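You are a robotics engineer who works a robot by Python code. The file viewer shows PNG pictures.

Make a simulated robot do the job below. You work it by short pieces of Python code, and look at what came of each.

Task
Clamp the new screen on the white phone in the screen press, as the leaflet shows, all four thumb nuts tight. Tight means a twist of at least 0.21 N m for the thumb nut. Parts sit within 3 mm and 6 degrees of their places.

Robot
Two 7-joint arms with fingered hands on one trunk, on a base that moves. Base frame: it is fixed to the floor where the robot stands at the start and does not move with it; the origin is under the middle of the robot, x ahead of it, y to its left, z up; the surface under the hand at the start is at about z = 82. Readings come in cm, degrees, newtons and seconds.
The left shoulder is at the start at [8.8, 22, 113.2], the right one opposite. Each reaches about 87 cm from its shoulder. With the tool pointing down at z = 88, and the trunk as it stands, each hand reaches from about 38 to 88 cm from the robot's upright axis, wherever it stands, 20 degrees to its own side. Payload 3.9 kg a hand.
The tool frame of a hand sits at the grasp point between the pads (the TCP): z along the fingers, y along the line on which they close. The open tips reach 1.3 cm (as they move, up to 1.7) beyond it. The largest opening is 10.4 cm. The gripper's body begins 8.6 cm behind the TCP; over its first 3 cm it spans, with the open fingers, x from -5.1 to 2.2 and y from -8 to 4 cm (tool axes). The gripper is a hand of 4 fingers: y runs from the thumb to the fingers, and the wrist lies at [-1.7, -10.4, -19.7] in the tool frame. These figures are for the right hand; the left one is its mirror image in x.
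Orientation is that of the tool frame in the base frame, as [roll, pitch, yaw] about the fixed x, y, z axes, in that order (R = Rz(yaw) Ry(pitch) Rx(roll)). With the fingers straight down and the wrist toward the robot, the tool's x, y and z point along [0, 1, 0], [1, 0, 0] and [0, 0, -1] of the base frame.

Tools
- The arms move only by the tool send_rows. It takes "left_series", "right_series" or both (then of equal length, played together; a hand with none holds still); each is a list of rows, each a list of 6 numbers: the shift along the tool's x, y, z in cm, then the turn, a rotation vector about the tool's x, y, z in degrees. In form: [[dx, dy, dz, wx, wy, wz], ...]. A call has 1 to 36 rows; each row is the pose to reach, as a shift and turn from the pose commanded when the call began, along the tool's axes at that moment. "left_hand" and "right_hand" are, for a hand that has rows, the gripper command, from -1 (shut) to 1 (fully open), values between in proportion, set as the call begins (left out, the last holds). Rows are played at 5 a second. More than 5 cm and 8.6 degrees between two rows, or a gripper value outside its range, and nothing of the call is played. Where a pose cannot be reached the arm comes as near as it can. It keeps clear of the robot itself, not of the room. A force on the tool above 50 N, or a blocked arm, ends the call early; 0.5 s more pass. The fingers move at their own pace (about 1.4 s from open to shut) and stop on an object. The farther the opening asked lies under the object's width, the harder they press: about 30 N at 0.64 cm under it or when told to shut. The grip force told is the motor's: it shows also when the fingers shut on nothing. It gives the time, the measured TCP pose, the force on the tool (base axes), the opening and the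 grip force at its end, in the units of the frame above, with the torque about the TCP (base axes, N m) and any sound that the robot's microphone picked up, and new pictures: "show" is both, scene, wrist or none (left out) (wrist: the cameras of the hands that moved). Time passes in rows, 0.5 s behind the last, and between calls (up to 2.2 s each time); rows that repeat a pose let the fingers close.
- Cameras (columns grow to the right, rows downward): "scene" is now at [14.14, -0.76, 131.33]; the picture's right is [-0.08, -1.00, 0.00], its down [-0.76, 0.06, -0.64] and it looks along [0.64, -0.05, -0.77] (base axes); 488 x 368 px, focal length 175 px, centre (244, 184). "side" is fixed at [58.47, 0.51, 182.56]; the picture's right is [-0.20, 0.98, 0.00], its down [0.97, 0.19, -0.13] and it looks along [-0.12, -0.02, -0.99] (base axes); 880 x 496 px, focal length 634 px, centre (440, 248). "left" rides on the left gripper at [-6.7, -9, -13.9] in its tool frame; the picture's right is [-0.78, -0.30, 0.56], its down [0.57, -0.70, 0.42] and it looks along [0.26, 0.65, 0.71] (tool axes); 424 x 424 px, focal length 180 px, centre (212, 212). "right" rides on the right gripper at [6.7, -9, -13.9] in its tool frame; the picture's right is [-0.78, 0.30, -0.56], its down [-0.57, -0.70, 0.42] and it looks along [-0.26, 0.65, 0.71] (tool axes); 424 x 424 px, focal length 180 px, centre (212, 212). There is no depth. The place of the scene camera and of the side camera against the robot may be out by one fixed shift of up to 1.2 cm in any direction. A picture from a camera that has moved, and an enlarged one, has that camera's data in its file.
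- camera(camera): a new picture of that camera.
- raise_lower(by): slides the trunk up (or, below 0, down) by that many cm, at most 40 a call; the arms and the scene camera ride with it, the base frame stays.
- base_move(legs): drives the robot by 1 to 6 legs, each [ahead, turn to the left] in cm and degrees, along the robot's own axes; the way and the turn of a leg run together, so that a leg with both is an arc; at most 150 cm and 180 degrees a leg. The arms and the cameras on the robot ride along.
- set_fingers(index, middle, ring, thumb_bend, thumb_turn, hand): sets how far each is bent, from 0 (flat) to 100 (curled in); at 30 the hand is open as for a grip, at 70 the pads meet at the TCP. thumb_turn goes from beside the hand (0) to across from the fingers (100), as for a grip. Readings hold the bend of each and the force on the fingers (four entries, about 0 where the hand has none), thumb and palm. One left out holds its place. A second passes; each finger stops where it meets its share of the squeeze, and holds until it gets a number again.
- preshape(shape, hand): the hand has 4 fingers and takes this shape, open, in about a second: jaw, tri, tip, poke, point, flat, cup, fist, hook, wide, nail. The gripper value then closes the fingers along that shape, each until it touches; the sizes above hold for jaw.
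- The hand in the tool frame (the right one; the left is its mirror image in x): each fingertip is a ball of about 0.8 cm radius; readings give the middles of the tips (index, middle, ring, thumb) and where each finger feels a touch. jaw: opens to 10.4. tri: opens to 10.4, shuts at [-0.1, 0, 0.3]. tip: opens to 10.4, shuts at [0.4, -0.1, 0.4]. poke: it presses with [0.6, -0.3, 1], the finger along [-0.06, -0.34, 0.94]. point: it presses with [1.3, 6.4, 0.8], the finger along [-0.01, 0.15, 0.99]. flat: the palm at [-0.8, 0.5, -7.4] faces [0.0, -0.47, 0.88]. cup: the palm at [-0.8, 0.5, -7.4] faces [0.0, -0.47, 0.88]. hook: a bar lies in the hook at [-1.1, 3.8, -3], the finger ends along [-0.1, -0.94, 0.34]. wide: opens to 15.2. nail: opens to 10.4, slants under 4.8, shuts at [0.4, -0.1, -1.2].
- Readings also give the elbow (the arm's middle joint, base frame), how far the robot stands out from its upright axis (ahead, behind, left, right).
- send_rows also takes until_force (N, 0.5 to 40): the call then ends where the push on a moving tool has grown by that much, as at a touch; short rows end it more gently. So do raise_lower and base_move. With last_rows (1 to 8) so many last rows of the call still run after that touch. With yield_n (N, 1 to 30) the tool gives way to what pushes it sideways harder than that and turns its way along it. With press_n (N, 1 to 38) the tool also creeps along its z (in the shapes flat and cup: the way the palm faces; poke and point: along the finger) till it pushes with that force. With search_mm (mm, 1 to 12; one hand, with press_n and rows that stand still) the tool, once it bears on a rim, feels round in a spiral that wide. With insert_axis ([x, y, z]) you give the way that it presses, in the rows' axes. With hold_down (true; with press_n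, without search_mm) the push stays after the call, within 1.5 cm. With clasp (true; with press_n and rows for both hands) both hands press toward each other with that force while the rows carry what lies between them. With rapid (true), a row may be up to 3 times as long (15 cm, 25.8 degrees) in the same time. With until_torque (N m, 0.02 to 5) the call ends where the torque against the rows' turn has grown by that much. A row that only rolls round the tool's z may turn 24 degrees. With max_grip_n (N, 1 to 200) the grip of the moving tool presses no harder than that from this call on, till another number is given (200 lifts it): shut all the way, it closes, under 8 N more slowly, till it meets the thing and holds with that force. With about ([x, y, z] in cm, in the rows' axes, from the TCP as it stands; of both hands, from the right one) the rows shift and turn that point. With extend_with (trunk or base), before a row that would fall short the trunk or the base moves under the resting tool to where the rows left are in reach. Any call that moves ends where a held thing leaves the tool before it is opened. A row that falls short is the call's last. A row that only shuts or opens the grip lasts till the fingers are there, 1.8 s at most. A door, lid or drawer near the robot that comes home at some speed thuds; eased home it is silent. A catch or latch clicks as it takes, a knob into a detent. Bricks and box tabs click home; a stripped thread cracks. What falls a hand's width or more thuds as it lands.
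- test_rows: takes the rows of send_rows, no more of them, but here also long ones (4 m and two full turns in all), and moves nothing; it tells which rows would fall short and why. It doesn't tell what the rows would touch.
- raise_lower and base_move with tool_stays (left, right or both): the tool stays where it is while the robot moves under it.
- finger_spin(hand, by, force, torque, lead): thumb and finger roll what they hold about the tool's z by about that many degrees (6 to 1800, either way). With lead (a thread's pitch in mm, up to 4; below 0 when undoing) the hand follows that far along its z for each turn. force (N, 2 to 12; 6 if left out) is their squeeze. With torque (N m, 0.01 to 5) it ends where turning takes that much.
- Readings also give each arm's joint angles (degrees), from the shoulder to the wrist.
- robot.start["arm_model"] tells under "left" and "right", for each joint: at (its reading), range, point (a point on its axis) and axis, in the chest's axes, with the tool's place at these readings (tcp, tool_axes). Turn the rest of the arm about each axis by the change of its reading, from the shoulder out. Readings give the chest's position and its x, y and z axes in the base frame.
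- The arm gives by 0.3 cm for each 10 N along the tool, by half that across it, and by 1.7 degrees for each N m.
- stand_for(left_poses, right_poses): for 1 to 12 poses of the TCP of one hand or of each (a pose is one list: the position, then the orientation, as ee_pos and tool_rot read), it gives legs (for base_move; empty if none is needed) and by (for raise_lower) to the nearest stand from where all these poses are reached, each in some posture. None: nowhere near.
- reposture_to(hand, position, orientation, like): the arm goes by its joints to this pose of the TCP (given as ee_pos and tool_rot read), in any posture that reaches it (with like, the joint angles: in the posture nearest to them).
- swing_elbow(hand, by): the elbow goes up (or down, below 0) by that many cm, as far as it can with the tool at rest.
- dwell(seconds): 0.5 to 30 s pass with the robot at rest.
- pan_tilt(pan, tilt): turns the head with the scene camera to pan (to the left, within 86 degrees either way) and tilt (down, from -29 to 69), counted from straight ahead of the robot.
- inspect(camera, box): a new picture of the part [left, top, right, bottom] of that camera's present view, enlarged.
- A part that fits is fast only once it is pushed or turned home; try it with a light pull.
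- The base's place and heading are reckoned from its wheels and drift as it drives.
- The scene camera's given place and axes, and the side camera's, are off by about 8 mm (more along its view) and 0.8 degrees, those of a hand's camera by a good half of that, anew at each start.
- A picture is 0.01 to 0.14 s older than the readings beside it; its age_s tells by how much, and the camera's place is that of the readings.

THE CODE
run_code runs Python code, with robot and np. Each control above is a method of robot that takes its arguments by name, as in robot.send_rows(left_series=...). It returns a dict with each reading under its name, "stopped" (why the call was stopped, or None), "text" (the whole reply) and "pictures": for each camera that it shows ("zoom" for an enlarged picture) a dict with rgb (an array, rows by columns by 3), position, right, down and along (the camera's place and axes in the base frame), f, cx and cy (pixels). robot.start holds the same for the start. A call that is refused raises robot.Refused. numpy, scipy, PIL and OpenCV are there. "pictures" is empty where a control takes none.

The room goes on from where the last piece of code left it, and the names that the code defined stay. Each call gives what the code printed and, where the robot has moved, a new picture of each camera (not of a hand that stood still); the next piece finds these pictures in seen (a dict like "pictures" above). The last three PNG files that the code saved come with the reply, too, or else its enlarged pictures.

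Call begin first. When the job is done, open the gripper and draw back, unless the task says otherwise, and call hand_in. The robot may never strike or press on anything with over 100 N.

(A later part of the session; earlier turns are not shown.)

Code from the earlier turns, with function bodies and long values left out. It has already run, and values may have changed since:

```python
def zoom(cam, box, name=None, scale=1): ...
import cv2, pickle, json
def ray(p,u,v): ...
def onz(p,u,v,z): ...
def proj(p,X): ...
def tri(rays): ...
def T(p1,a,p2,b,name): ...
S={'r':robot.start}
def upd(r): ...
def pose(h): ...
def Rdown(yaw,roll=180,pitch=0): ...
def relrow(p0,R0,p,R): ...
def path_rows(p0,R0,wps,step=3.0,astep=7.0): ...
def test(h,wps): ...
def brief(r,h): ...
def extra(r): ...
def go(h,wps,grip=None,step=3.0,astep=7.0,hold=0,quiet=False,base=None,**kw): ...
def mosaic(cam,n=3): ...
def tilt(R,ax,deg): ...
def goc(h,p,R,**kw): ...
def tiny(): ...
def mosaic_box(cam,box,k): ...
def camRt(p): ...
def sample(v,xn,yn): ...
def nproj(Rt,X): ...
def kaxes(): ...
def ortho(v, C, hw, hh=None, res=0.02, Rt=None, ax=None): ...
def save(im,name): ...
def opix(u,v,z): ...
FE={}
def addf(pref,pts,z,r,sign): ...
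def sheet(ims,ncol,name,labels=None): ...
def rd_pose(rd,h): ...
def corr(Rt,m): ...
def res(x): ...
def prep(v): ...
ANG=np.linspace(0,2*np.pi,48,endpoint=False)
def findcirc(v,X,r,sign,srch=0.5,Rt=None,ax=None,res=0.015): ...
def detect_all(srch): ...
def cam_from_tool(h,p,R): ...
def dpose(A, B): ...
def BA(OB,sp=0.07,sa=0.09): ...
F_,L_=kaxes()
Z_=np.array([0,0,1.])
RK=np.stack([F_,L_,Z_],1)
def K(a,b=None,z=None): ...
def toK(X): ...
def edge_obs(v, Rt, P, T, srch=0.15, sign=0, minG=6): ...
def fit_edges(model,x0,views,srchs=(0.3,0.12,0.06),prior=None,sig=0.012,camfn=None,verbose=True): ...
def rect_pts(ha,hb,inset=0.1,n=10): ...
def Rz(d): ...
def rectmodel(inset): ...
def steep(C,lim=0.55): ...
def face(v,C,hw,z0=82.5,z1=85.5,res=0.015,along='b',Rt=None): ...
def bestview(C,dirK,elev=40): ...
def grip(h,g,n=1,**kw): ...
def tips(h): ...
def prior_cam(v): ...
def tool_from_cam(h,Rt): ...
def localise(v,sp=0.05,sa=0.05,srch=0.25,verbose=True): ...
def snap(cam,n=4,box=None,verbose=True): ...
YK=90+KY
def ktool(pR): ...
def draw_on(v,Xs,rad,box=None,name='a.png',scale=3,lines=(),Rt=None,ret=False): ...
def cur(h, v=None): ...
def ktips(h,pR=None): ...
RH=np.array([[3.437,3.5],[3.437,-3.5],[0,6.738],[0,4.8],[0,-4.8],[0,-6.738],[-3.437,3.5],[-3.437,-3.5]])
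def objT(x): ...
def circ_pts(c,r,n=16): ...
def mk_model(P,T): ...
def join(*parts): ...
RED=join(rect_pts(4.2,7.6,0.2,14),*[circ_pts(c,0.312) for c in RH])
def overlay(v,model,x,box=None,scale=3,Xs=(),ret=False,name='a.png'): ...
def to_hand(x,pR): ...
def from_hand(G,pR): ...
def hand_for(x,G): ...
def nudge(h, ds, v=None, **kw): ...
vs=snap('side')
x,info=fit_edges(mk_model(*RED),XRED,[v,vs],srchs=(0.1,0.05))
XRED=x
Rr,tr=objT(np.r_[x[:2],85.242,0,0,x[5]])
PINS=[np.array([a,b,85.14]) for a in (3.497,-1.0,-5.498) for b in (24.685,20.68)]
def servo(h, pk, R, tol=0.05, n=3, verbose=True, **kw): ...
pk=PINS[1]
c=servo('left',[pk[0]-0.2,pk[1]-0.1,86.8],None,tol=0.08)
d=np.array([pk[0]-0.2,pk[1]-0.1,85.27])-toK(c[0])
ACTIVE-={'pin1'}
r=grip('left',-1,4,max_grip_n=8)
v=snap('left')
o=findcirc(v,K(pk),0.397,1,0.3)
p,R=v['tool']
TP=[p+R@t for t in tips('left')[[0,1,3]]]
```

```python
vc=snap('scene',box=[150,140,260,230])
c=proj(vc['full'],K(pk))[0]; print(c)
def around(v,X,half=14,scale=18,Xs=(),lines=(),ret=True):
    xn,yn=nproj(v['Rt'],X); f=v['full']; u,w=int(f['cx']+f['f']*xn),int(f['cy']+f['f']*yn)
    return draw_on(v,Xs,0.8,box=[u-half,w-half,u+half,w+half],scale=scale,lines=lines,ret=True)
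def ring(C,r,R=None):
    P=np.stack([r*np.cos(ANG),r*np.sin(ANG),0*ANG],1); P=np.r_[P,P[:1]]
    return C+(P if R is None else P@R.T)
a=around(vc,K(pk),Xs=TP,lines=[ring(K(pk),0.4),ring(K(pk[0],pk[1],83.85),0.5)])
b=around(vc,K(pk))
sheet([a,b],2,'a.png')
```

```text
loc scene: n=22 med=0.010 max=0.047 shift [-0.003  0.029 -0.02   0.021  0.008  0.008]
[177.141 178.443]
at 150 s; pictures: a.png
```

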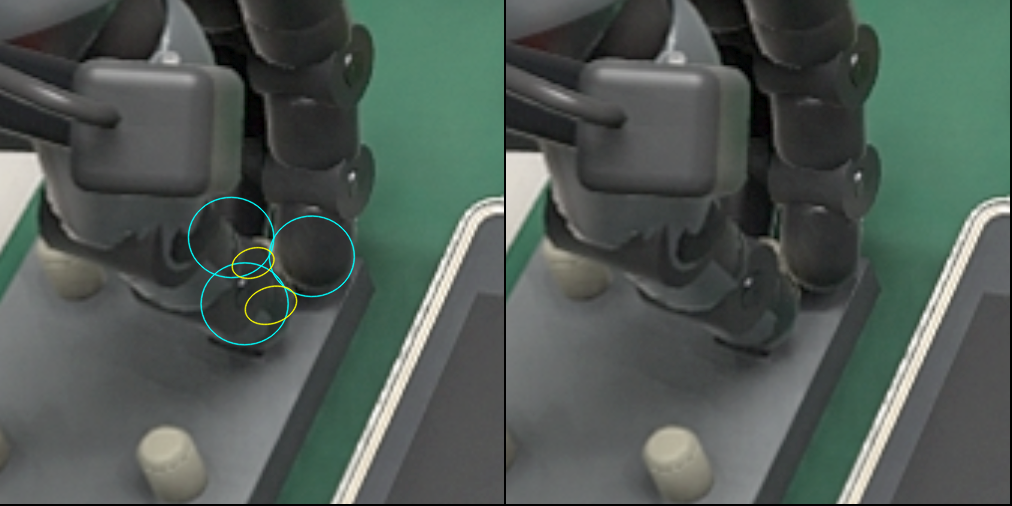

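```python
r=grip('left',-0.62,3); brief(r,'left')
v=snap('left'); o=findcirc(v,K(pk),0.397,1,0.3); print(toK(o['X']),o['r'],o['score'],o['inl'])
r=nudge('left',[[0,0,3]],step=0.6)
r=go('right',[([42,-28,112],Rdown(90))],hold=1)
print(S['r']['right_joint angles'])
try:
    r=upd(robot.reposture_to(hand='right',position=[44,-26,112],orientation=[180,0,130],like=[56,80,-10,118,89,-98,20])); brief(r,'right'); extra(r); print(r['right_joint angles'])
except robot.Refused as e: print('refused',e)
tiny()
```

```text
t=151.9 left pos [57.11 19.37 85.17] rot [180.    0.2  76.4] F [ 0.   0.3 -0.2] T [-0.03 -0.01 -0.02] open 2.03 gf 0.1 stop: None
  loc left: n=10 med=0.009 max=0.044 shift [ 0.024 -0.056  0.084  0.024 -0.035  0.063]
[ 3.531 20.73  85.14 ] 0.3990356630469532 0.80913895 0.8541666666666666
t=153.3 left pos [57.07 19.13 88.12] rot [180.    0.2  76.4] F [-0.2 -0.6 -0.2] T [-0.01  0.   -0.02] open 2.03 gf 0.1 stop: None
   >> left joints allow a turn about the tool's z of: [210.0, -120.0]
t=154.5 right pos [ 41.87 -27.99 111.92] rot [-180.    -0.2   90.1] F [ 0.   0.2 -0.4] T [0.01 0.01 0.05] open 10.37 gf 0.0 stop: None
   >> right joints allow a turn about the tool's z of: [50.0, -10.0]
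[68.0, 127.4, -44.2, 125.6, -68.5, 65.1, -153.0]
t=159.9 right pos [ 43.95 -25.99 112.13] rot [-179.9    0.   130. ] F [-0.3 -0.2 -0.2] T [ 0.01 -0.02 -0.04] open 10.38 gf 0.2 stop: None
[5.7, 95.0, 30.6, 129.4, 113.5, -76.7, 7.9]
at 160 s; pictures: scene, right, left, side, t.png
```

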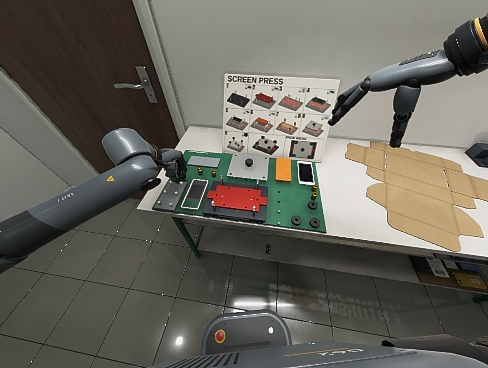

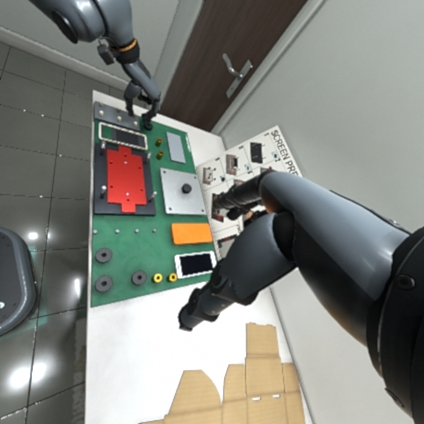

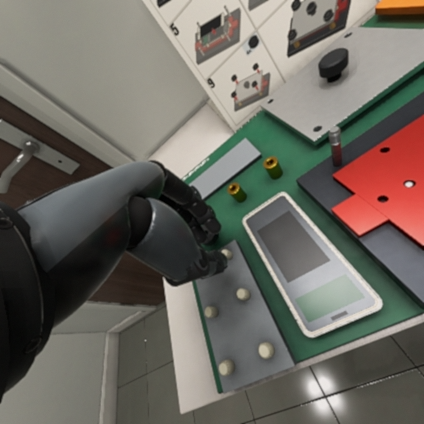

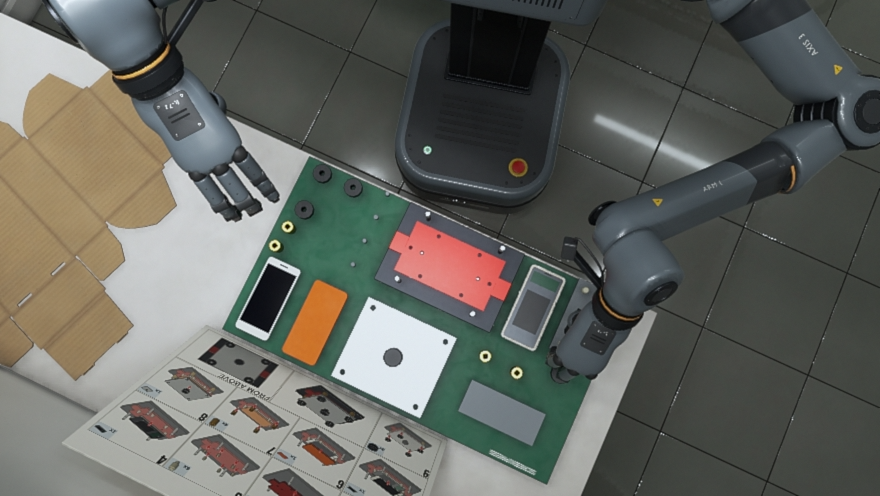

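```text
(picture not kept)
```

```python
ROBS=(K(8,-22,89.5),Rdown(YK+60))
print(test('right',[(K(8,-22,100),Rdown(YK+60)),ROBS]))
r=go('right',[(K(8,-22,100),Rdown(YK+60)),ROBS],hold=1)
def snapX(cam,Xs,half=35,loc=True,verbose=True):
    # sharp tiles around the given points, plus tiles on the reference features
    p=robot.camera(camera=cam)['pictures'][cam]; H,W=p['rgb'].shape[:2]
    v=dict(cam=cam,full=p,tiles=[],reading=dict(S['r'])); v['Rt']=prior_cam(v)
    hw,hh=int(np.ceil(W/12)),int(np.ceil(H/12))
    def px(X):
        xn,yn=nproj(v['Rt'],X); return np.array([p['cx']+p['f']*xn,p['cy']+p['f']*yn])
    boxes=[]
    def add(u):
        x0=int(np.clip(u[0]-hw,0,W-2*hw)); y0=int(np.clip(u[1]-hh,0,H-2*hh)); boxes.append([x0,y0,x0+2*hw,y0+2*hh])
    for X in Xs: add(px(X))
    if loc and cam!='side':
        for n in sorted(ACTIVE):
            if n[:2] in('nu','sp'): continue
            u=px(FE[n]['X']); d=FE[n]['X']-v['Rt'][1]
            if not(4<u[0]<W-4 and 4<u[1]<H-4) or -d[2]/np.linalg.norm(d)<0.35: continue
            if any(b[0]+7<u[0]<b[2]-7 and b[1]+7<u[1]<b[3]-7 for b in boxes): continue
            add(u)
    for b in boxes[::-1]: v['tiles'].append(robot.inspect(camera=cam,box=b)['pictures']['zoom'])
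    prep(v)
    if cam=='side': return v
    if loc: localise(v,verbose=verbose)
    elif cam in('left','right'): v['tool']=tool_from_cam(cam,v['Rt'])
    return v
r=nudge('left',[[0,0,2]],step=1,quiet=True)
ims=[];lab=[]
for shp in ['tri','tip','nail']:
    upd(robot.preshape(shape=shp,hand='left'))
    for g in (-0.5,-0.82):
        r=grip('left',g,5); c=cur('left'); TP=[c[0]+c[1]@t for t in tips('left')[[0,3]]]
        vr=snapX('right',[c[0]],loc=False)
        ims.append(around(vr,c[0]+[0,0,1.5],half=22,scale=9,Xs=TP)); lab.append(f'{shp} {g}'); print(shp,g,r['left_opening'],tips('left')[[0,3]].tolist())
sheet(ims,3,'a.png',lab)
```

```text
every row is in reach
right fingertips at the last pose, as now bent (base frame): [[54.8, -18.1, 89.1], [56.5, -19.6, 89.0], [58.3, -21.2, 89.4], [47.5, -27.5, 89.3]]
t=162.2 right pos [ 51.71 -23.11  89.38] rot [179.9  -0.2 136.3] F [-0.6 -0.1 -0.6] T [-0.04 -0.02 -0.04] open 10.38 gf 0.1 stop: None
   >> right joints allow a turn about the tool's z of: [10.0, -50.0]
tri -0.5 2.62 [[-0.89, 2.12, 0.42], [-0.02, -2.15, 0.33]]
tri -0.82 0.91 [[-0.88, 1.4, 0.38], [-0.08, -1.22, 0.3]]
tip -0.5 2.5 [[-0.97, 1.94, 0.41], [0.02, -2.15, 0.24]]
tip -0.82 0.75 [[-0.78, 1.08, 0.48], [0.11, -1.28, 0.31]]
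nail -0.5 2.62 [[-0.96, 1.95, -1.17], [-0.11, -2.14, -1.33]]
nail -0.82 1.03 [[-0.75, 1.2, -1.15], [-0.08, -1.42, -1.29]]
at 179 s; pictures: scene, right, left, side, a.png
```

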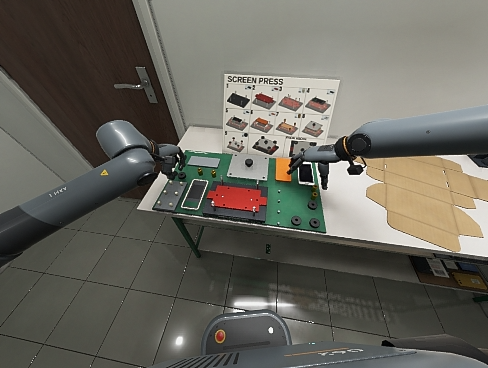

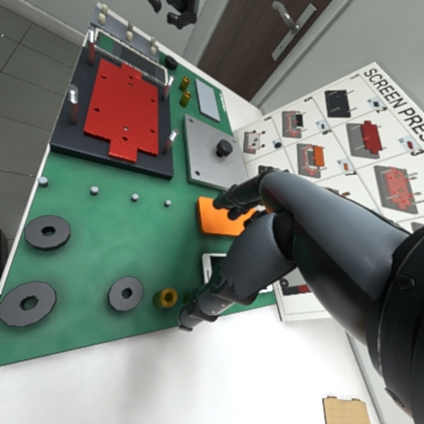

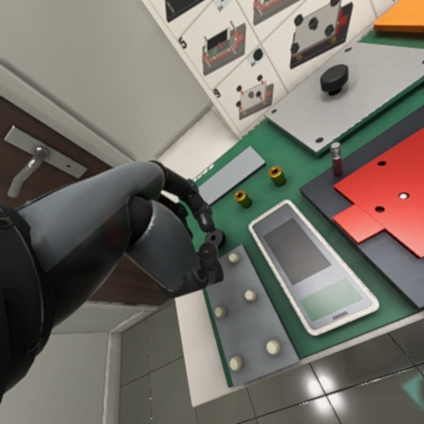

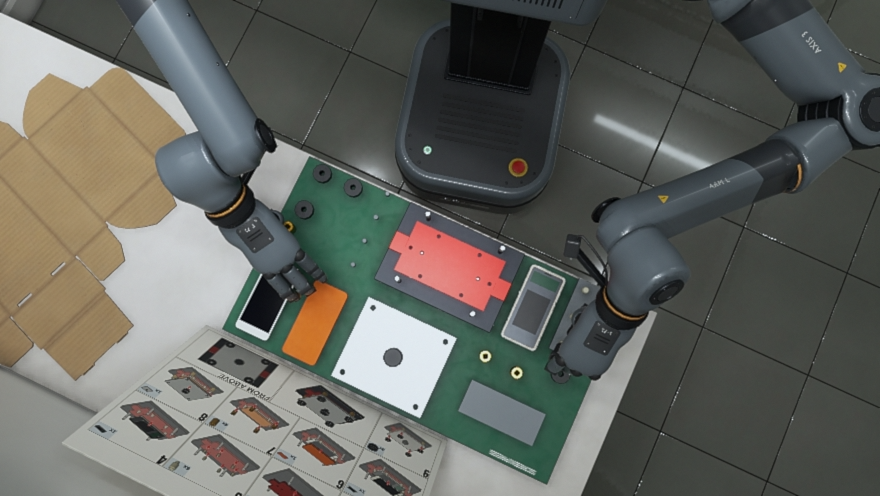

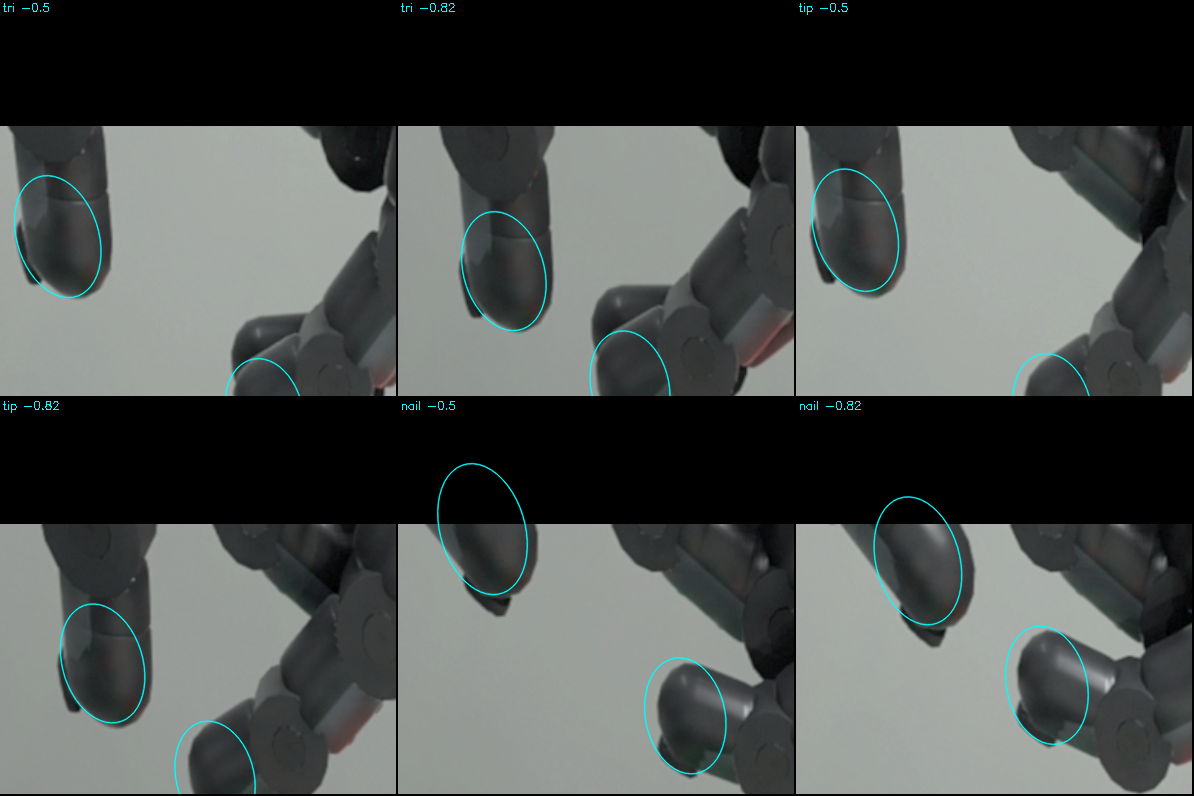

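```python
ROBS=(K(9,-18,88),tilt(Rdown(YK+58),F_,20))
print(test('right',[ROBS]))
r=go('right',[(K(9,-20,90),ROBS[1]),ROBS],grip=-0.6,hold=5)
def sidev(v,C,hw=3.5,hh=3,res=0.018,marks=(),gam=0.6,grid=True):
    # picture on the upright plane through C that faces the camera
    d=C-v['Rt'][1]; d[2]=0; d/=np.linalg.norm(d); Lf=np.cross(Z_,d)
    im,ok=ortho(v,C,hw,hh,res=res,ax=(Z_,Lf))
    im=np.ascontiguousarray(np.clip(255*(im/255)**gam,0,255).astype(np.uint8))
    n,m=im.shape[1]//2,im.shape[0]//2
    def px(X):
        X=np.atleast_2d(X); o=v['Rt'][1]; t=((C-o)@d)/((X-o)@d); Y=o+(X-o)*t[:,None]-C
        return np.stack([n-Y@Lf/res,m-Y[:,2]/res],1)
    for M in marks:
        q=px(M)
        if len(q)==1: cv2.drawMarker(im,(int(q[0,0]),int(q[0,1])),(0,255,255),cv2.MARKER_CROSS,9,1)
        else: cv2.polylines(im,[(q*16).astype(np.int32)],False,(255,255,0),1,cv2.LINE_AA,4)
    return im
ims=[];lab=[]
for shp in ['nail','tri','tip']:
    if shp!='nail': upd(robot.preshape(shape=shp,hand='left'))
    r=grip('left',-0.75,5); c=cur('left'); TP=[c[0]+c[1]@t for t in tips('left')[[0,3]]]
    vr=snapX('right',[c[0]],loc=(shp=='nail'))
    ims.append(sidev(vr,c[0]+[0,0,1.5],marks=TP+[c[0]],hw=3.8,hh=3.5)); lab.append(f'{shp}'); print(shp,r['left_opening'],tips('left')[[0,3]].tolist())
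sheet(ims,3,'a.png',lab)
```

```text
right hand would fall short: row 1 (row 1: joint 1, 5 at its end (1 is at the shoulder); short by 0.7 cm and 3.0 degrees; another posture of the arm reaches the last pose; with extend_with the robot looks for a place from which the rows are in reach)
right fingertips at the last pose, as now bent (base frame): [[56.7, -14.8, 89.6], [58.4, -16.3, 89.2], [60.0, -18.1, 89.1], [49.2, -23.5, 86.2]]
t=180.2 right pos [ 52.65 -21.46  90.23] rot [163.5 -10.  135.5] F [-0.8  0.8  0.7] T [-0.04  0.01  0.  ] open 3.17 gf 2.6 stop: None
   >> right hand out of reach, approached as far as the arm can: row 4 (row 4: joint 1, 5 at its end (1 is at the shoulder); short by 2.9 cm and 1.0 degrees) | right joints allow a turn about the tool's z of: [30.0, 0.0]
  loc right: n=17 med=0.004 max=0.033 shift [ 0.     0.01   0.008 -0.009  0.019  0.033]
nail 1.2 [[-0.81, 1.25, -1.21], [-0.11, -1.51, -1.24]]
tri 1.2 [[-0.84, 1.43, 0.4], [-0.02, -1.48, 0.29]]
tip 1.3 [[-0.8, 1.49, 0.33], [0.06, -1.46, 0.26]]
at 188 s; pictures: scene, right, side, a.png
```

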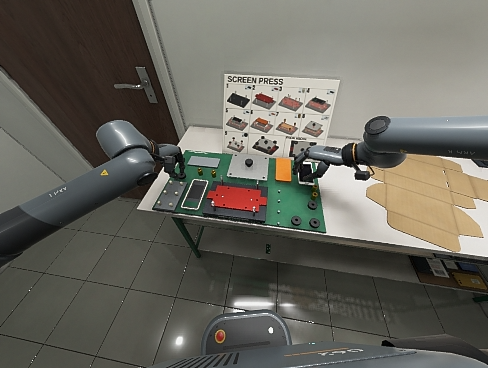

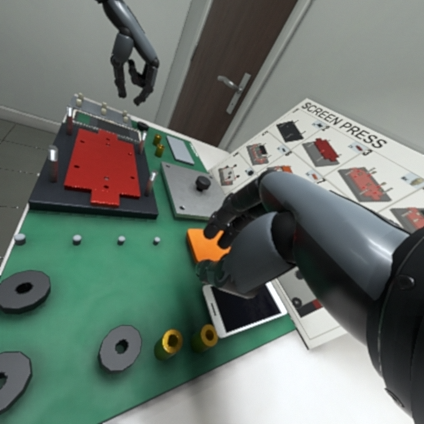

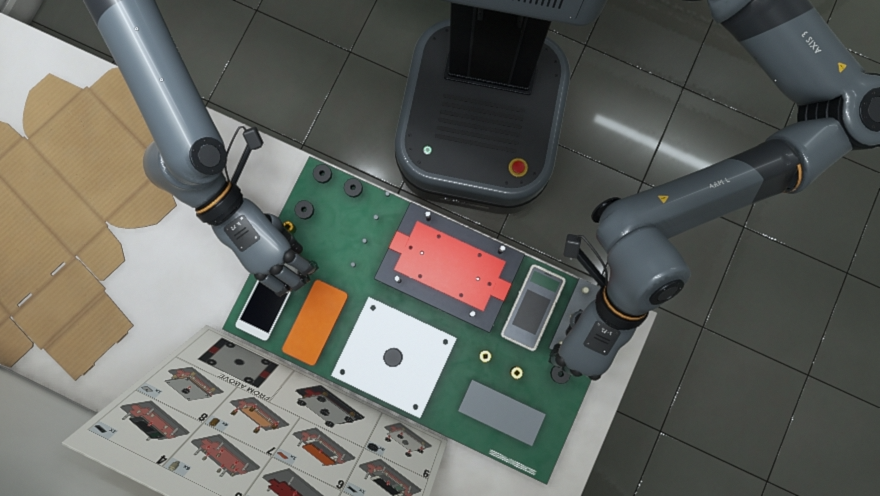

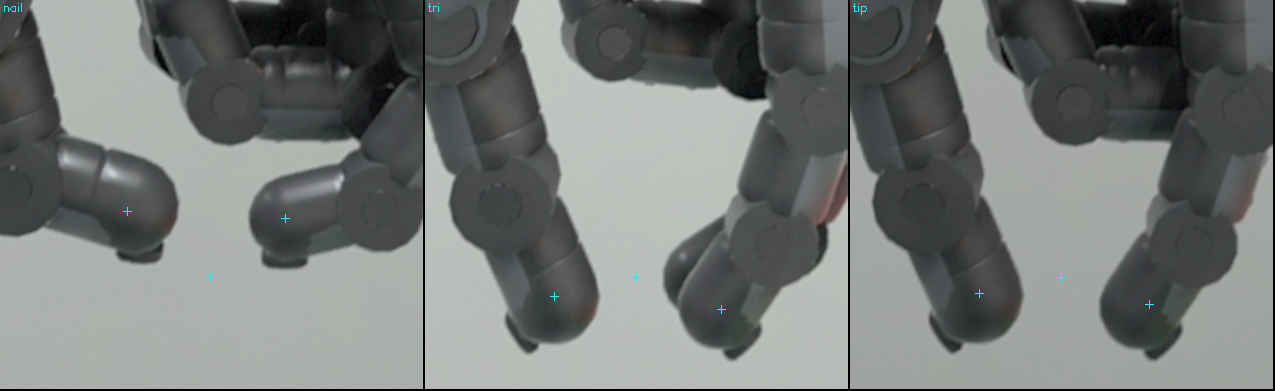

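```python
r=grip('left',-0.62,4); print(tips('left'))
tg=np.array([pk[0]+0.02,pk[1]+0.38,85.18])
r=go('left',[(K(tg+[0,0,1.5]),Rdown(YK))],base=cur('left'),hold=2,quiet=True)
c=servo('left',tg+[0,0,1.5],None,tol=0.08)
r=nudge('left',[tg-toK(c[0])],step=0.25,until_force=2.5,hold=2)
v=snapX('left',[K(pk)]); print(ktool(v['tool'])); print(ktips('left',v['tool'])[[0,3]]-[pk[0],pk[1],83.85])
vr=snapX('right',[K(pk)])
def look(v,vr,C,extra_marks=()):
    p,R=v['tool']; TP=[p+R@t for t in tips(v['cam'])[[0,3]]]
    a=sidev(vr,C,hw=3,hh=2.5,res=0.0125,marks=TP+list(extra_marks))
    b=around(v,C,half=28,scale=7,Xs=TP,lines=extra_marks); b=cv2.resize(b,(a.shape[0],a.shape[0]))
    return np.concatenate([a,b],1)
save(look(v,vr,K(pk)),'a.png')
```

```text
[[-0.79  1.68  0.34]
 [ 1.11 -0.34 -4.63]
 [ 2.98 -0.68 -5.38]
 [ 0.01 -1.91  0.33]]
  servo 1 (array([ 3.501, 21.109, 86.616]), array([ 0.357,  0.113, -0.344]))
t=192.9 left pos [57.18 19.72 85.32] rot [-179.8   -0.4   76. ] F [1.  0.7 0.2] T [ 0.02 -0.01  0.  ] open 1.87 gf 0.1 stop: None
   >> left joints allow a turn about the tool's z of: [210.0, -120.0]
  loc left: n=8 med=0.010 max=0.017 shift [ 0.034  0.011  0.006  0.1   -0.016  0.011]
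(array([ 3.439, 20.992, 85.331]), array([ 0.37 ,  0.048, -0.391]))
[[ 1.616 -0.487  1.134]
 [-1.968  0.337  1.152]]
  loc right: n=18 med=0.007 max=0.032 shift [-0.001  0.02   0.011  0.003  0.019  0.046]
at 193 s; pictures: scene, left, side, a.png
```

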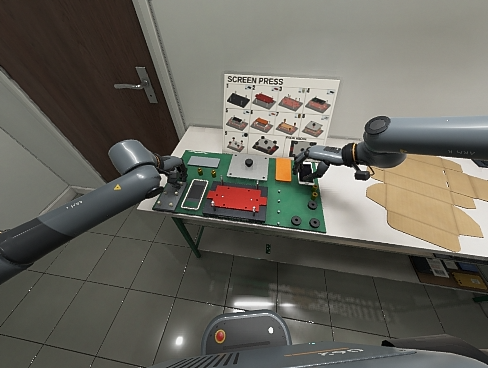

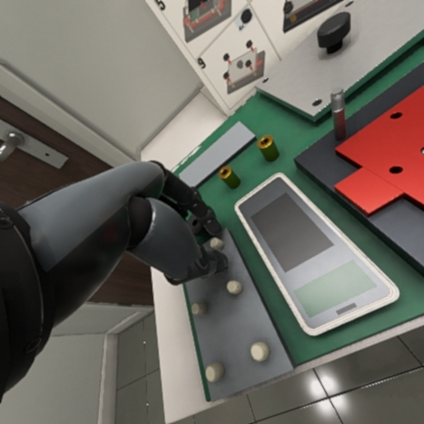

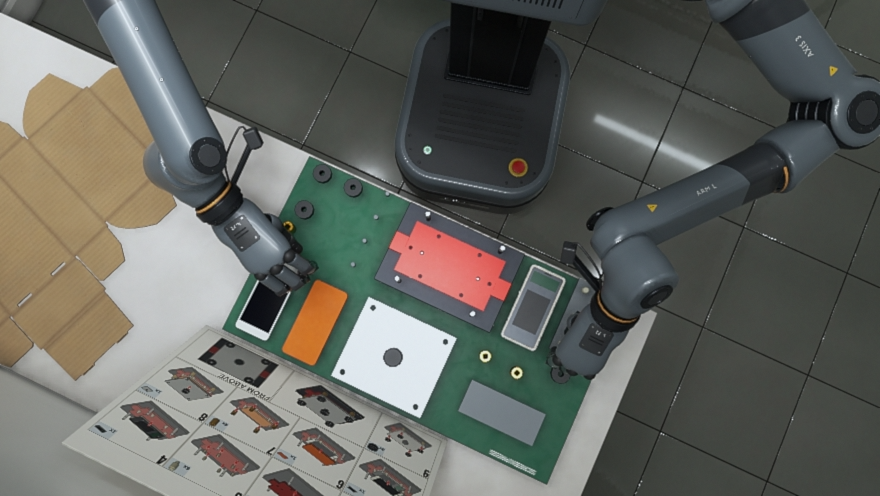

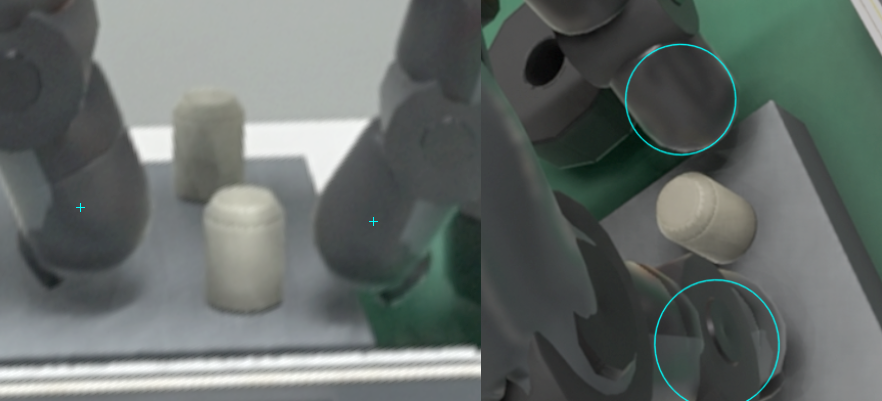

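```python
r=nudge('left',[[0.1,0.07,-0.17]],step=0.1,until_force=2.5,hold=2)
r=grip('left',-1,5,max_grip_n=6); brief(r,'left'); print(r['left_finger forces'],tips('left')[[0,3]],r.get('left_mean force'))
v=snapX('left',[K(pk)]); print(ktool(v['tool'])); print(ktips('left',v['tool'])[[0,3]]-[pk[0],pk[1],83.85])
vr=snapX('right',[K(pk)])
save(look(v,vr,K(pk),[ring(K(pk),0.4),ring(K(pk[0],pk[1],83.85),0.5)]),'a.png')
```

```text
t=194.1 left pos [57.27 19.84 85.08] rot [-179.8   -0.4   76. ] F [0.  0.1 0.6] T [-0.02  0.03  0.03] open 1.87 gf 0.1 stop: None
   >> left joints allow a turn about the tool's z of: [210.0, -120.0]
t=196.1 left pos [57.29 19.76 85.16] rot [-179.9   -0.4   76. ] F [ 0.  -0.4  2.7] T [-0.01  0.02  0.01] open 0.22 gf 6.0 stop: None
[6.9, 0.0, 0.0, 0.0, 6.8, 0.0] [[-0.8   0.92  0.4 ]
 [ 0.09 -1.06  0.28]] [-0.53, 0.13, 1.9]
  loc left: n=8 med=0.011 max=0.024 shift [ 0.061 -0.082  0.068  0.036 -0.008 -0.002]
(array([ 3.494, 21.049, 85.153]), array([ 0.364,  0.005, -0.38 ]))
[[ 0.912 -0.435  0.898]
 [-1.062  0.467  1.024]]
  loc right: n=17 med=0.007 max=0.035 shift [ 0.     0.015  0.005 -0.002  0.024  0.04 ]
at 196 s; pictures: scene, left, side, a.png
```

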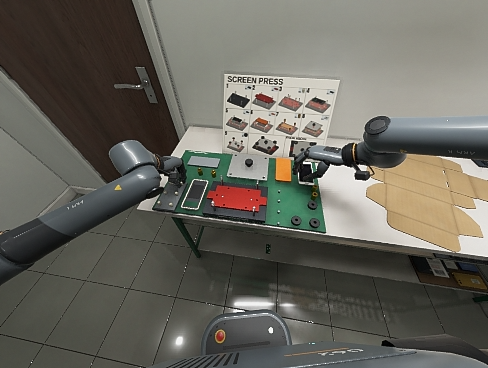

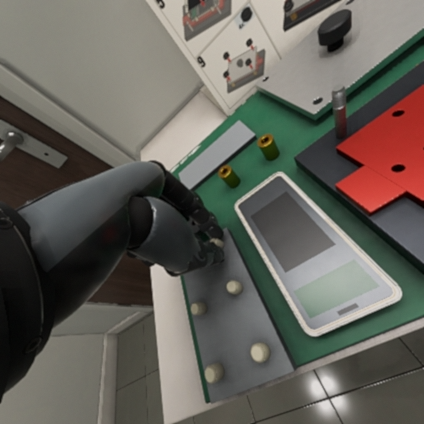

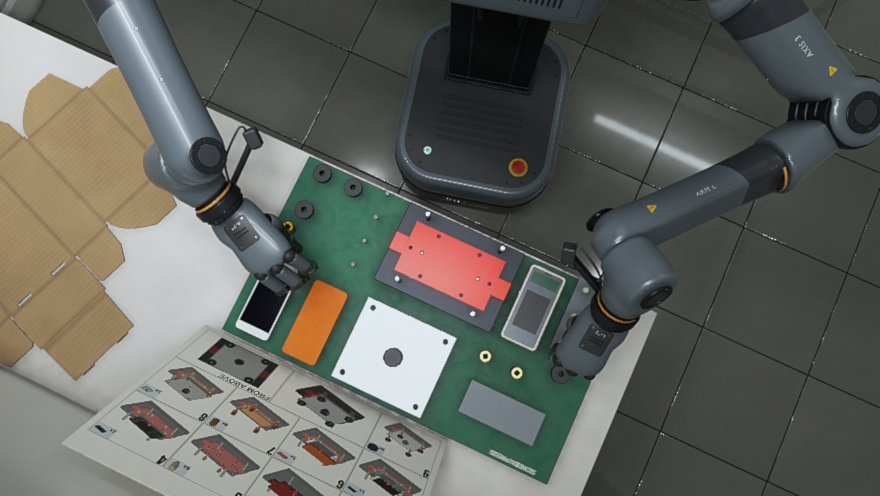

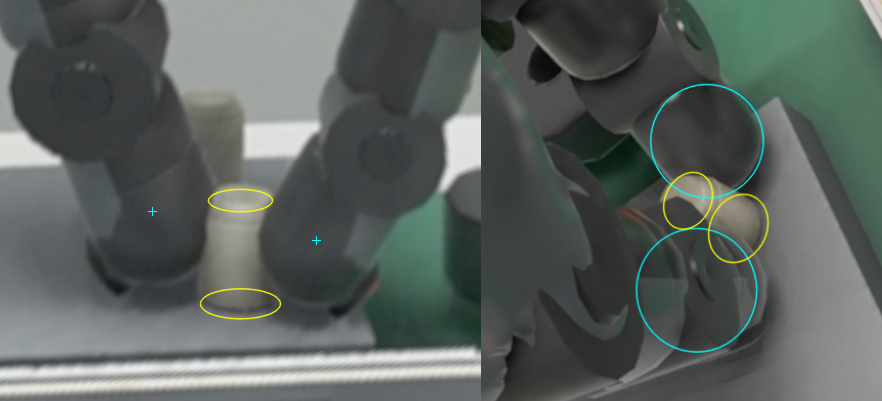

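```python
c0=v['tool']; pin_in_hand=c0[1].T@(K(pk)-c0[0]); print(pin_in_hand)
r=nudge('left',[[0,0,1.2],[0,0,3]],step=0.3,hold=2); print(r['left_finger forces'],r.get('left_mean force'),tips('left')[[0,3]])
c=cur('left'); C=c[0]+c[1]@pin_in_hand
v=snapX('left',[C]); vr=snapX('right',[C]); C=v['tool'][0]+v['tool'][1]@pin_in_hand
save(look(v,vr,C-[0,0,0.5],[ring(C,0.4),ring(C-[0,0,1.3],0.5)]),'a.png')
```

```text
[-0.369  0.005  0.011]
t=199.2 left pos [57.38 19.81 88.03] rot [-179.8   -0.4   76. ] F [0.  0.5 0. ] T [0.   0.01 0.  ] open 0.43 gf 6.1 stop: None
   >> left joints allow a turn about the tool's z of: [210.0, -120.0]
[7.3, 0.1, 0.1, 0.1, 7.2, 0.1] [0.23, 0.01, -0.14] [[-0.8   0.92  0.4 ]
 [-0.02 -1.1   0.31]]
  loc left: n=10 med=0.006 max=0.014 shift [ 0.03  -0.044 -0.045  0.008 -0.036  0.004]
  loc right: n=17 med=0.005 max=0.035 shift [ 0.001  0.015  0.007 -0.009  0.021  0.039]
at 199 s; pictures: scene, left, side, a.png
```

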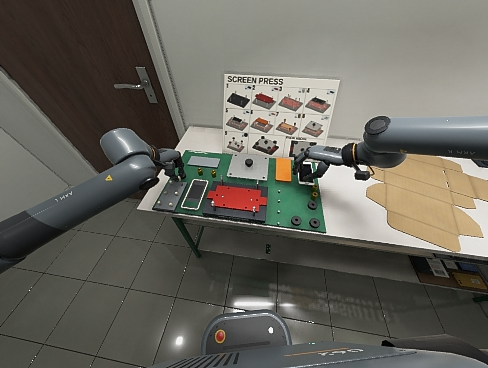

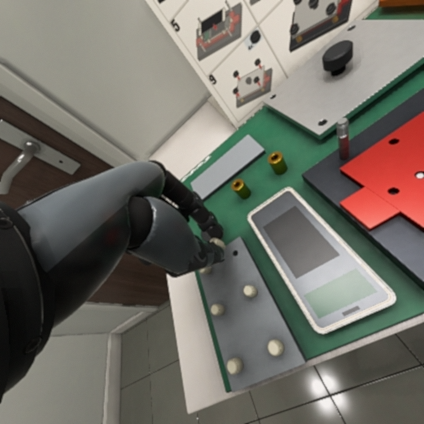

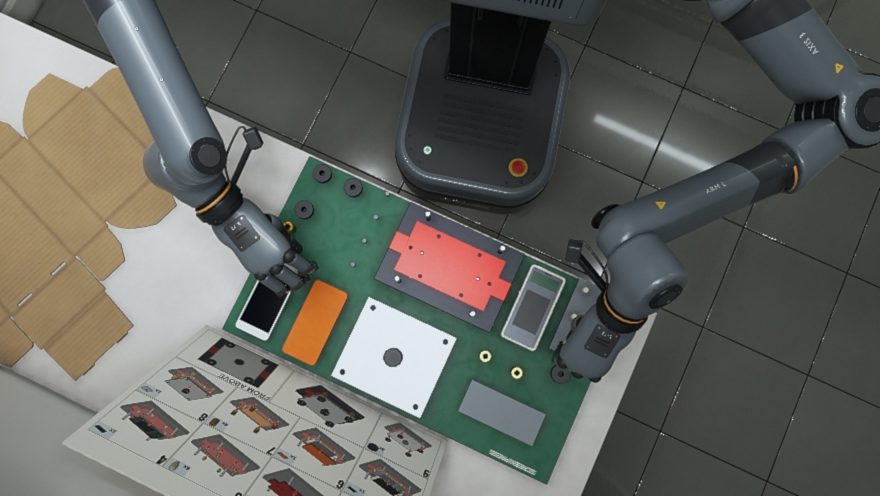

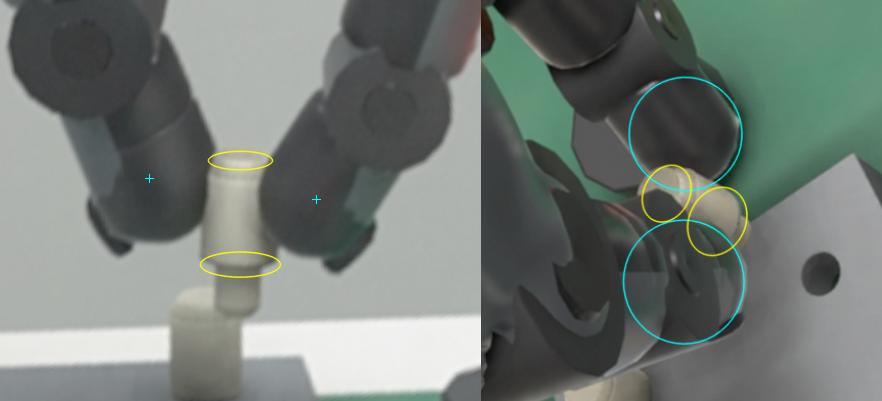

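```python
def sil(C,u,r,ts,cam,sides=(1,-1)):
    P=[];T=[]
    n=np.cross(u,C-cam); n/=np.linalg.norm(n)
    for s_ in sides:
        for t in ts: P.append(C+u*t+s_*r*n); T.append(u*s_)
    return np.array(P),np.array(T)
def arc(C,u,r,cam,a0,a1,n=9):
    # angle 0 = nearest to the camera
    e1=cam-C; e1=e1-u*(e1@u); e1/=np.linalg.norm(e1); e2=np.cross(u,e1)
    a=np.radians(np.linspace(a0,a1,n))
    return C+r*(np.outer(np.cos(a),e1)+np.outer(np.sin(a),e2)),np.outer(-np.sin(a),e1)+np.outer(np.cos(a),e2)
def axis_of(x):
    u=RK@np.array([np.radians(x[3]),np.radians(x[4]),1.]); return u/np.linalg.norm(u)
def pin_model(x,Rt):
    # x: centre of the shoulder (kit), lean toward a, lean toward b
    C=K(x[:3]); u=axis_of(x); cam=Rt[1]
    if toK(cam)[1]<-20 and np.linalg.norm(cam-C)>21:
        return join(sil(C,u,0.29,np.linspace(-0.45,-0.28,5),cam),sil(C,u,0.5,np.linspace(0.04,0.25,4),cam,(-1,)),arc(C,u,0.5,cam,-70,70),arc(C-0.6*u,u,0.21,cam,-40,40,4))
    return join(sil(C,u,0.5,np.linspace(0.05,0.5,6),cam,(-1,)),arc(C,u,0.5,cam,35,90,8),arc(C+1.1*u,u,0.5,cam,130,200,6))
def pinfit(x0,views,verbose=True):
    return fit_edges(pin_model,x0,views,srchs=(0.14,0.07,0.04),prior=[0.1,0.1,0.1,3,3],verbose=verbose)[0]
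def pin_lines(x,v):
    P,T=pin_model(x,v['Rt']); return [np.array([p-0.02*t,p+0.02*t]) for p,t in zip(P,T)]
def look2(v,vr,x,model_lines=pin_lines,zc=0.3,hw=2.2,hh=2,half=20):
    C=K(x[:3])+[0,0,zc]
    a=sidev(vr,C,hw=hw,hh=hh,res=hh/160,marks=model_lines(x,vr))
    b=around(v,C,half=half,scale=8,lines=model_lines(x,v)); b=cv2.resize(b,(a.shape[0],a.shape[0]))
    return np.concatenate([a,b],1)
Hk=toK(FE['H2']['X'])
sh_in_hand=pin_in_hand+[0,0,1.3]
def tcp_for(pt_k,off,R): return K(pt_k)-R@off
Rl=Rdown(YK)
tg=tcp_for(Hk+[0,0,1.0],sh_in_hand,Rl); c=cur('left')
r=go('left',[(np.r_[c[0][:2],92.3],Rl),(np.r_[tg[:2],92.3],Rl),(tg,Rl)],base=c,step=1.5,hold=3); print(r['left_finger forces'])
def see_pin():
    c=cur('left'); C=c[0]+c[1]@sh_in_hand
    v=snapX('left',[C],verbose=False); vr=snapX('right',[C],verbose=False); C=v['tool'][0]+v['tool'][1]@sh_in_hand
    return v,vr,np.r_[toK(C),0,0]
ACTIVE-={'H2'}
v,vr,x0=see_pin(); print(x0,Hk); x=pinfit(x0,[v,vr])
save(cv2.resize(look2(v,vr,x),None,fx=1.5,fy=1.5),'a.png')
```

```text
t=203.2 left pos [50.5   7.06 87.65] rot [179.9   0.2  76.5] F [0.1 0.7 0.6] T [ 0.02  0.01 -0.02] open 0.44 gf 6.3 stop: None
   >> left joints allow a turn about the tool's z of: [240.0, -100.0]
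[6.3, 0.1, 0.0, 0.0, 6.3, 0.0]
[-0.098  6.674 86.298  0.     0.   ] [-0.032  6.76  85.242]
fit [-0.118  6.713 86.369  3.322  6.615] n 44 inl 0.91 med 0.008
at 203 s; pictures: scene, left, side, a.png
```

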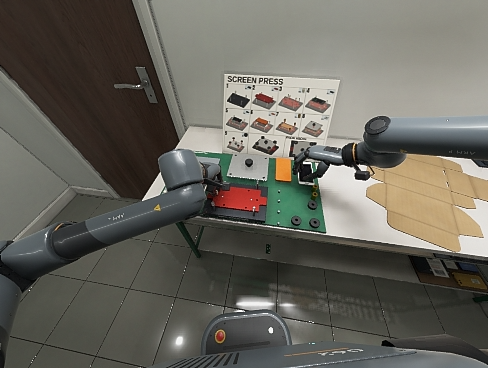

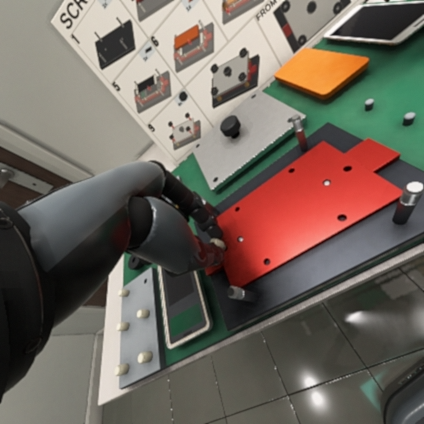

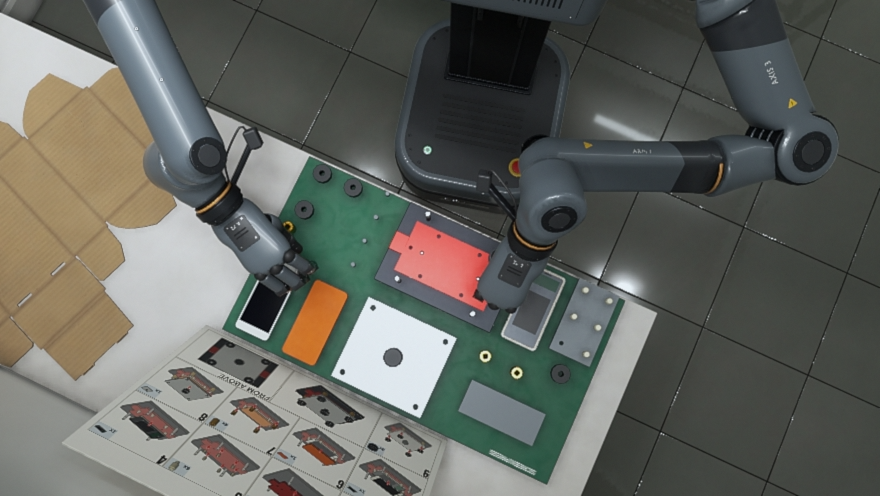

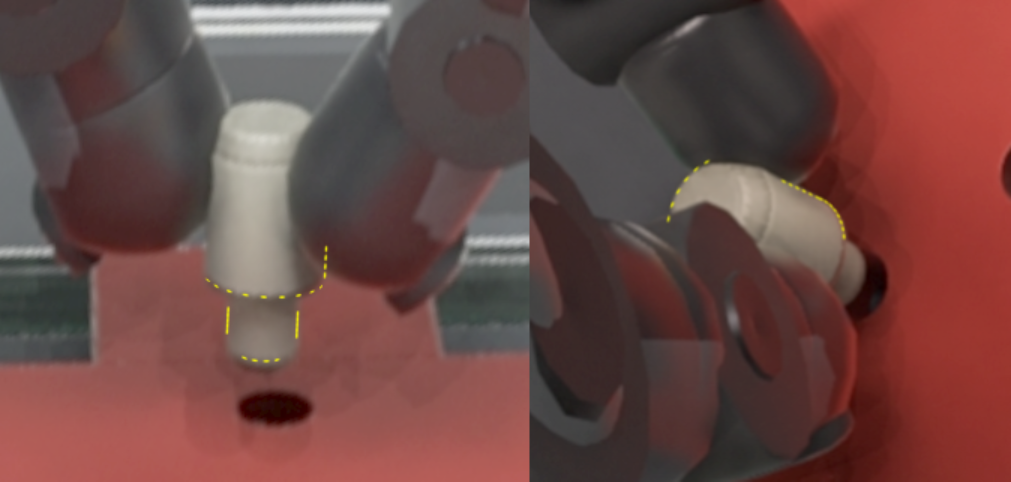

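```python
LS=0.6
def pin_model(x,Rt):
    C=K(x[:3]); u=axis_of(x); cam=Rt[1]; Ls=x[5] if len(x)>5 else LS
    if toK(cam)[1]<-20 and np.linalg.norm(cam-C)>21:
        return join(sil(C,u,0.29,np.linspace(-0.45,-0.28,5),cam),sil(C,u,0.5,np.linspace(0.04,0.2,3),cam,(1,)),arc(C,u,0.5,cam,-80,60,10),arc(C-Ls*u,u,0.22,cam,-40,40,4),arc(C+1.3*u,u,0.4,cam,130,230,7))
    return join(sil(C,u,0.5,np.linspace(0.05,0.5,6),cam,(-1,)),arc(C,u,0.5,cam,25,90,8),arc(C+1.3*u,u,0.4,cam,150,215,5),arc(C+1.1*u,u,0.5,cam,90,120,4),arc(C-(Ls-0.08)*u,u,0.29,cam,25,85,6))
x6,info=fit_edges(pin_model,np.r_[x,0.62],[v,vr],srchs=(0.12,0.07,0.04),prior=[0.2,0.2,0.2,5,5,0.1]); print(info)
im=look2(v,vr,x6,hw=1.5,hh=1.5,half=14)
save(cv2.resize(im,None,fx=1.8,fy=1.8),'a.png')
```

```text
fit [-0.121  6.713 86.357  2.86   9.717  0.592] n 59 inl 0.85 med 0.008
{'n': 59, 'inl': 0.847457627118644, 'med': 0.008002157669119294, 'sd': array([0.004, 0.006, 0.005, 0.549, 0.652, 0.008])}
at 203 s; pictures: a.png
```

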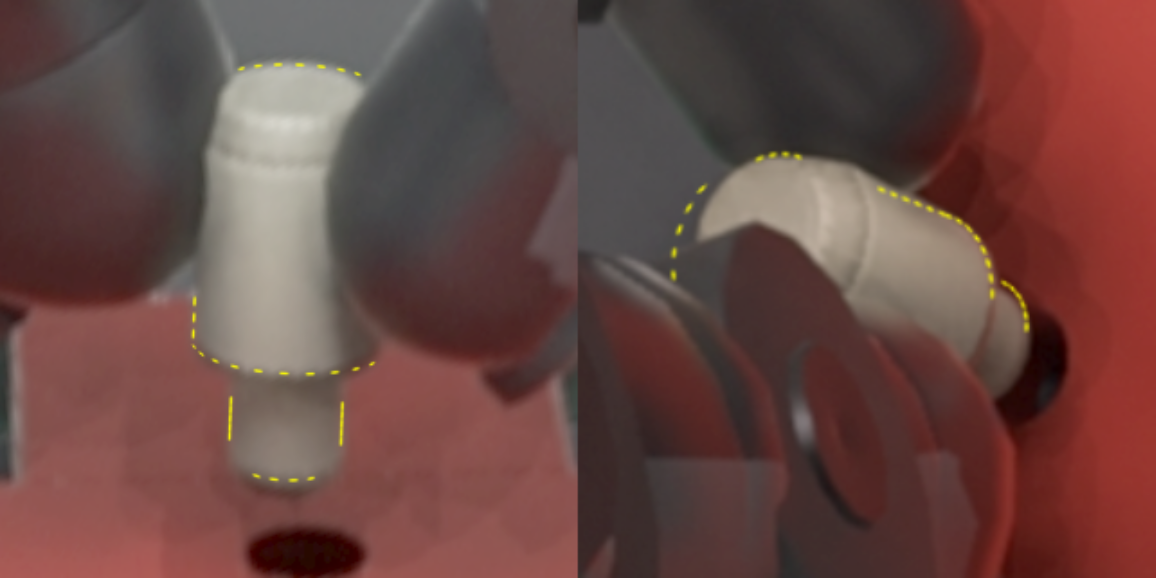

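```python
def pin_model(x,Rt):
    C=K(x[:3]); u=axis_of(x); cam=Rt[1]; Ls=x[5] if len(x)>5 else LS
    if toK(cam)[1]<-20 and np.linalg.norm(cam-C)>21:
        return join(sil(C,u,0.29,np.linspace(-0.45,-0.28,5),cam),sil(C,u,0.5,np.linspace(0.04,0.2,3),cam,(1,)),arc(C,u,0.5,cam,-80,60,10),arc(C-Ls*u,u,0.22,cam,-40,40,4),arc(C+1.3*u,u,0.4,cam,130,230,7))
    return join(sil(C,u,0.5,np.linspace(0.05,0.6,7),cam,(-1,)),arc(C,u,0.5,cam,25,90,8),arc(C+1.3*u,u,0.4,cam,125,180,8),arc(C+1.07*u,u,0.5,cam,10,70,5),arc(C-(Ls-0.08)*u,u,0.29,cam,25,85,6))
for la,lb in [(0,0),(2,3),(0,-3),(3,6)]:
    xx,info=fit_edges(pin_model,np.r_[x0[:3],la,lb,0.65],[v,vr],srchs=(0.12,0.07,0.04),prior=[0.2,0.2,0.2,5,5,0.1])
    if la==0 and lb==0 or info['inl']*info['n']>best[1]: best=(xx,info['inl']*info['n'])
x6=best[0]
im=look2(v,vr,x6,hw=1.5,hh=1.5,half=14)
save(cv2.resize(im,None,fx=1.8,fy=1.8),'a.png')
```

```text
fit [-0.132  6.71  86.36   0.427  3.891  0.597] n 68 inl 0.81 med 0.008
fit [-0.131  6.711 86.359  0.561  4.257  0.597] n 68 inl 0.84 med 0.009
fit [-0.133  6.708 86.361  0.224  3.286  0.599] n 65 inl 0.83 med 0.007
fit [-0.132  6.709 86.359  0.477  3.979  0.597] n 67 inl 0.82 med 0.009
at 203 s; pictures: a.png
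```

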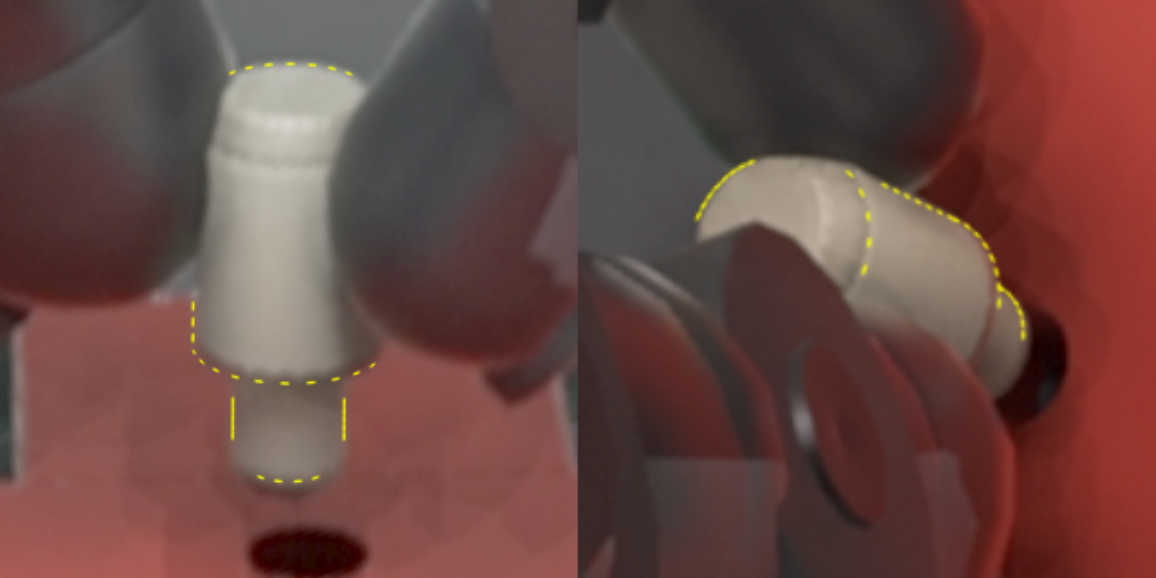

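```python
def pin_now(xprev,vprev):
    # predict from the last fit, carried with the hand
    Gp=vprev['tool'][1].T@(K(xprev[:3])-vprev['tool'][0])
    c=cur('left'); C=c[0]+c[1]@Gp
    v=snapX('left',[C],verbose=False); vr=snapX('right',[C],verbose=False); C=v['tool'][0]+v['tool'][1]@Gp
    x,info=fit_edges(pin_model,np.r_[toK(C),xprev[3:5]],[v,vr],srchs=(0.1,0.06,0.04),prior=[0.08,0.08,0.08,3,3])
    return x,v,vr
def tip_of(x,t=0.45): return x[:3]-t*np.array([np.radians(x[3]),np.radians(x[4]),1])
x=x6[:5]
d=Hk-tip_of(x); d[2]=-0.3
r=nudge('left',[d],hold=2)
x,v,vr=pin_now(x,v); print('tip err',tip_of(x)-Hk)
save(cv2.resize(look2(v,vr,x,hw=1.5,hh=1.5,half=14),None,fx=1.3,fy=1.3),'a.png')
```

```text
t=203.9 left pos [50.61  7.07 87.36] rot [179.9   0.2  76.5] F [-0.4 -0.3  0.4] T [-0.02  0.01  0.01] open 0.44 gf 5.7 stop: None
   >> left joints allow a turn about the tool's z of: [240.0, -100.0]
fit [-0.023  6.864 86.092  0.388  4.095] n 67 inl 0.82 med 0.009
tip err [0.005 0.072 0.4  ]
at 204 s; pictures: scene, side, a.png
```

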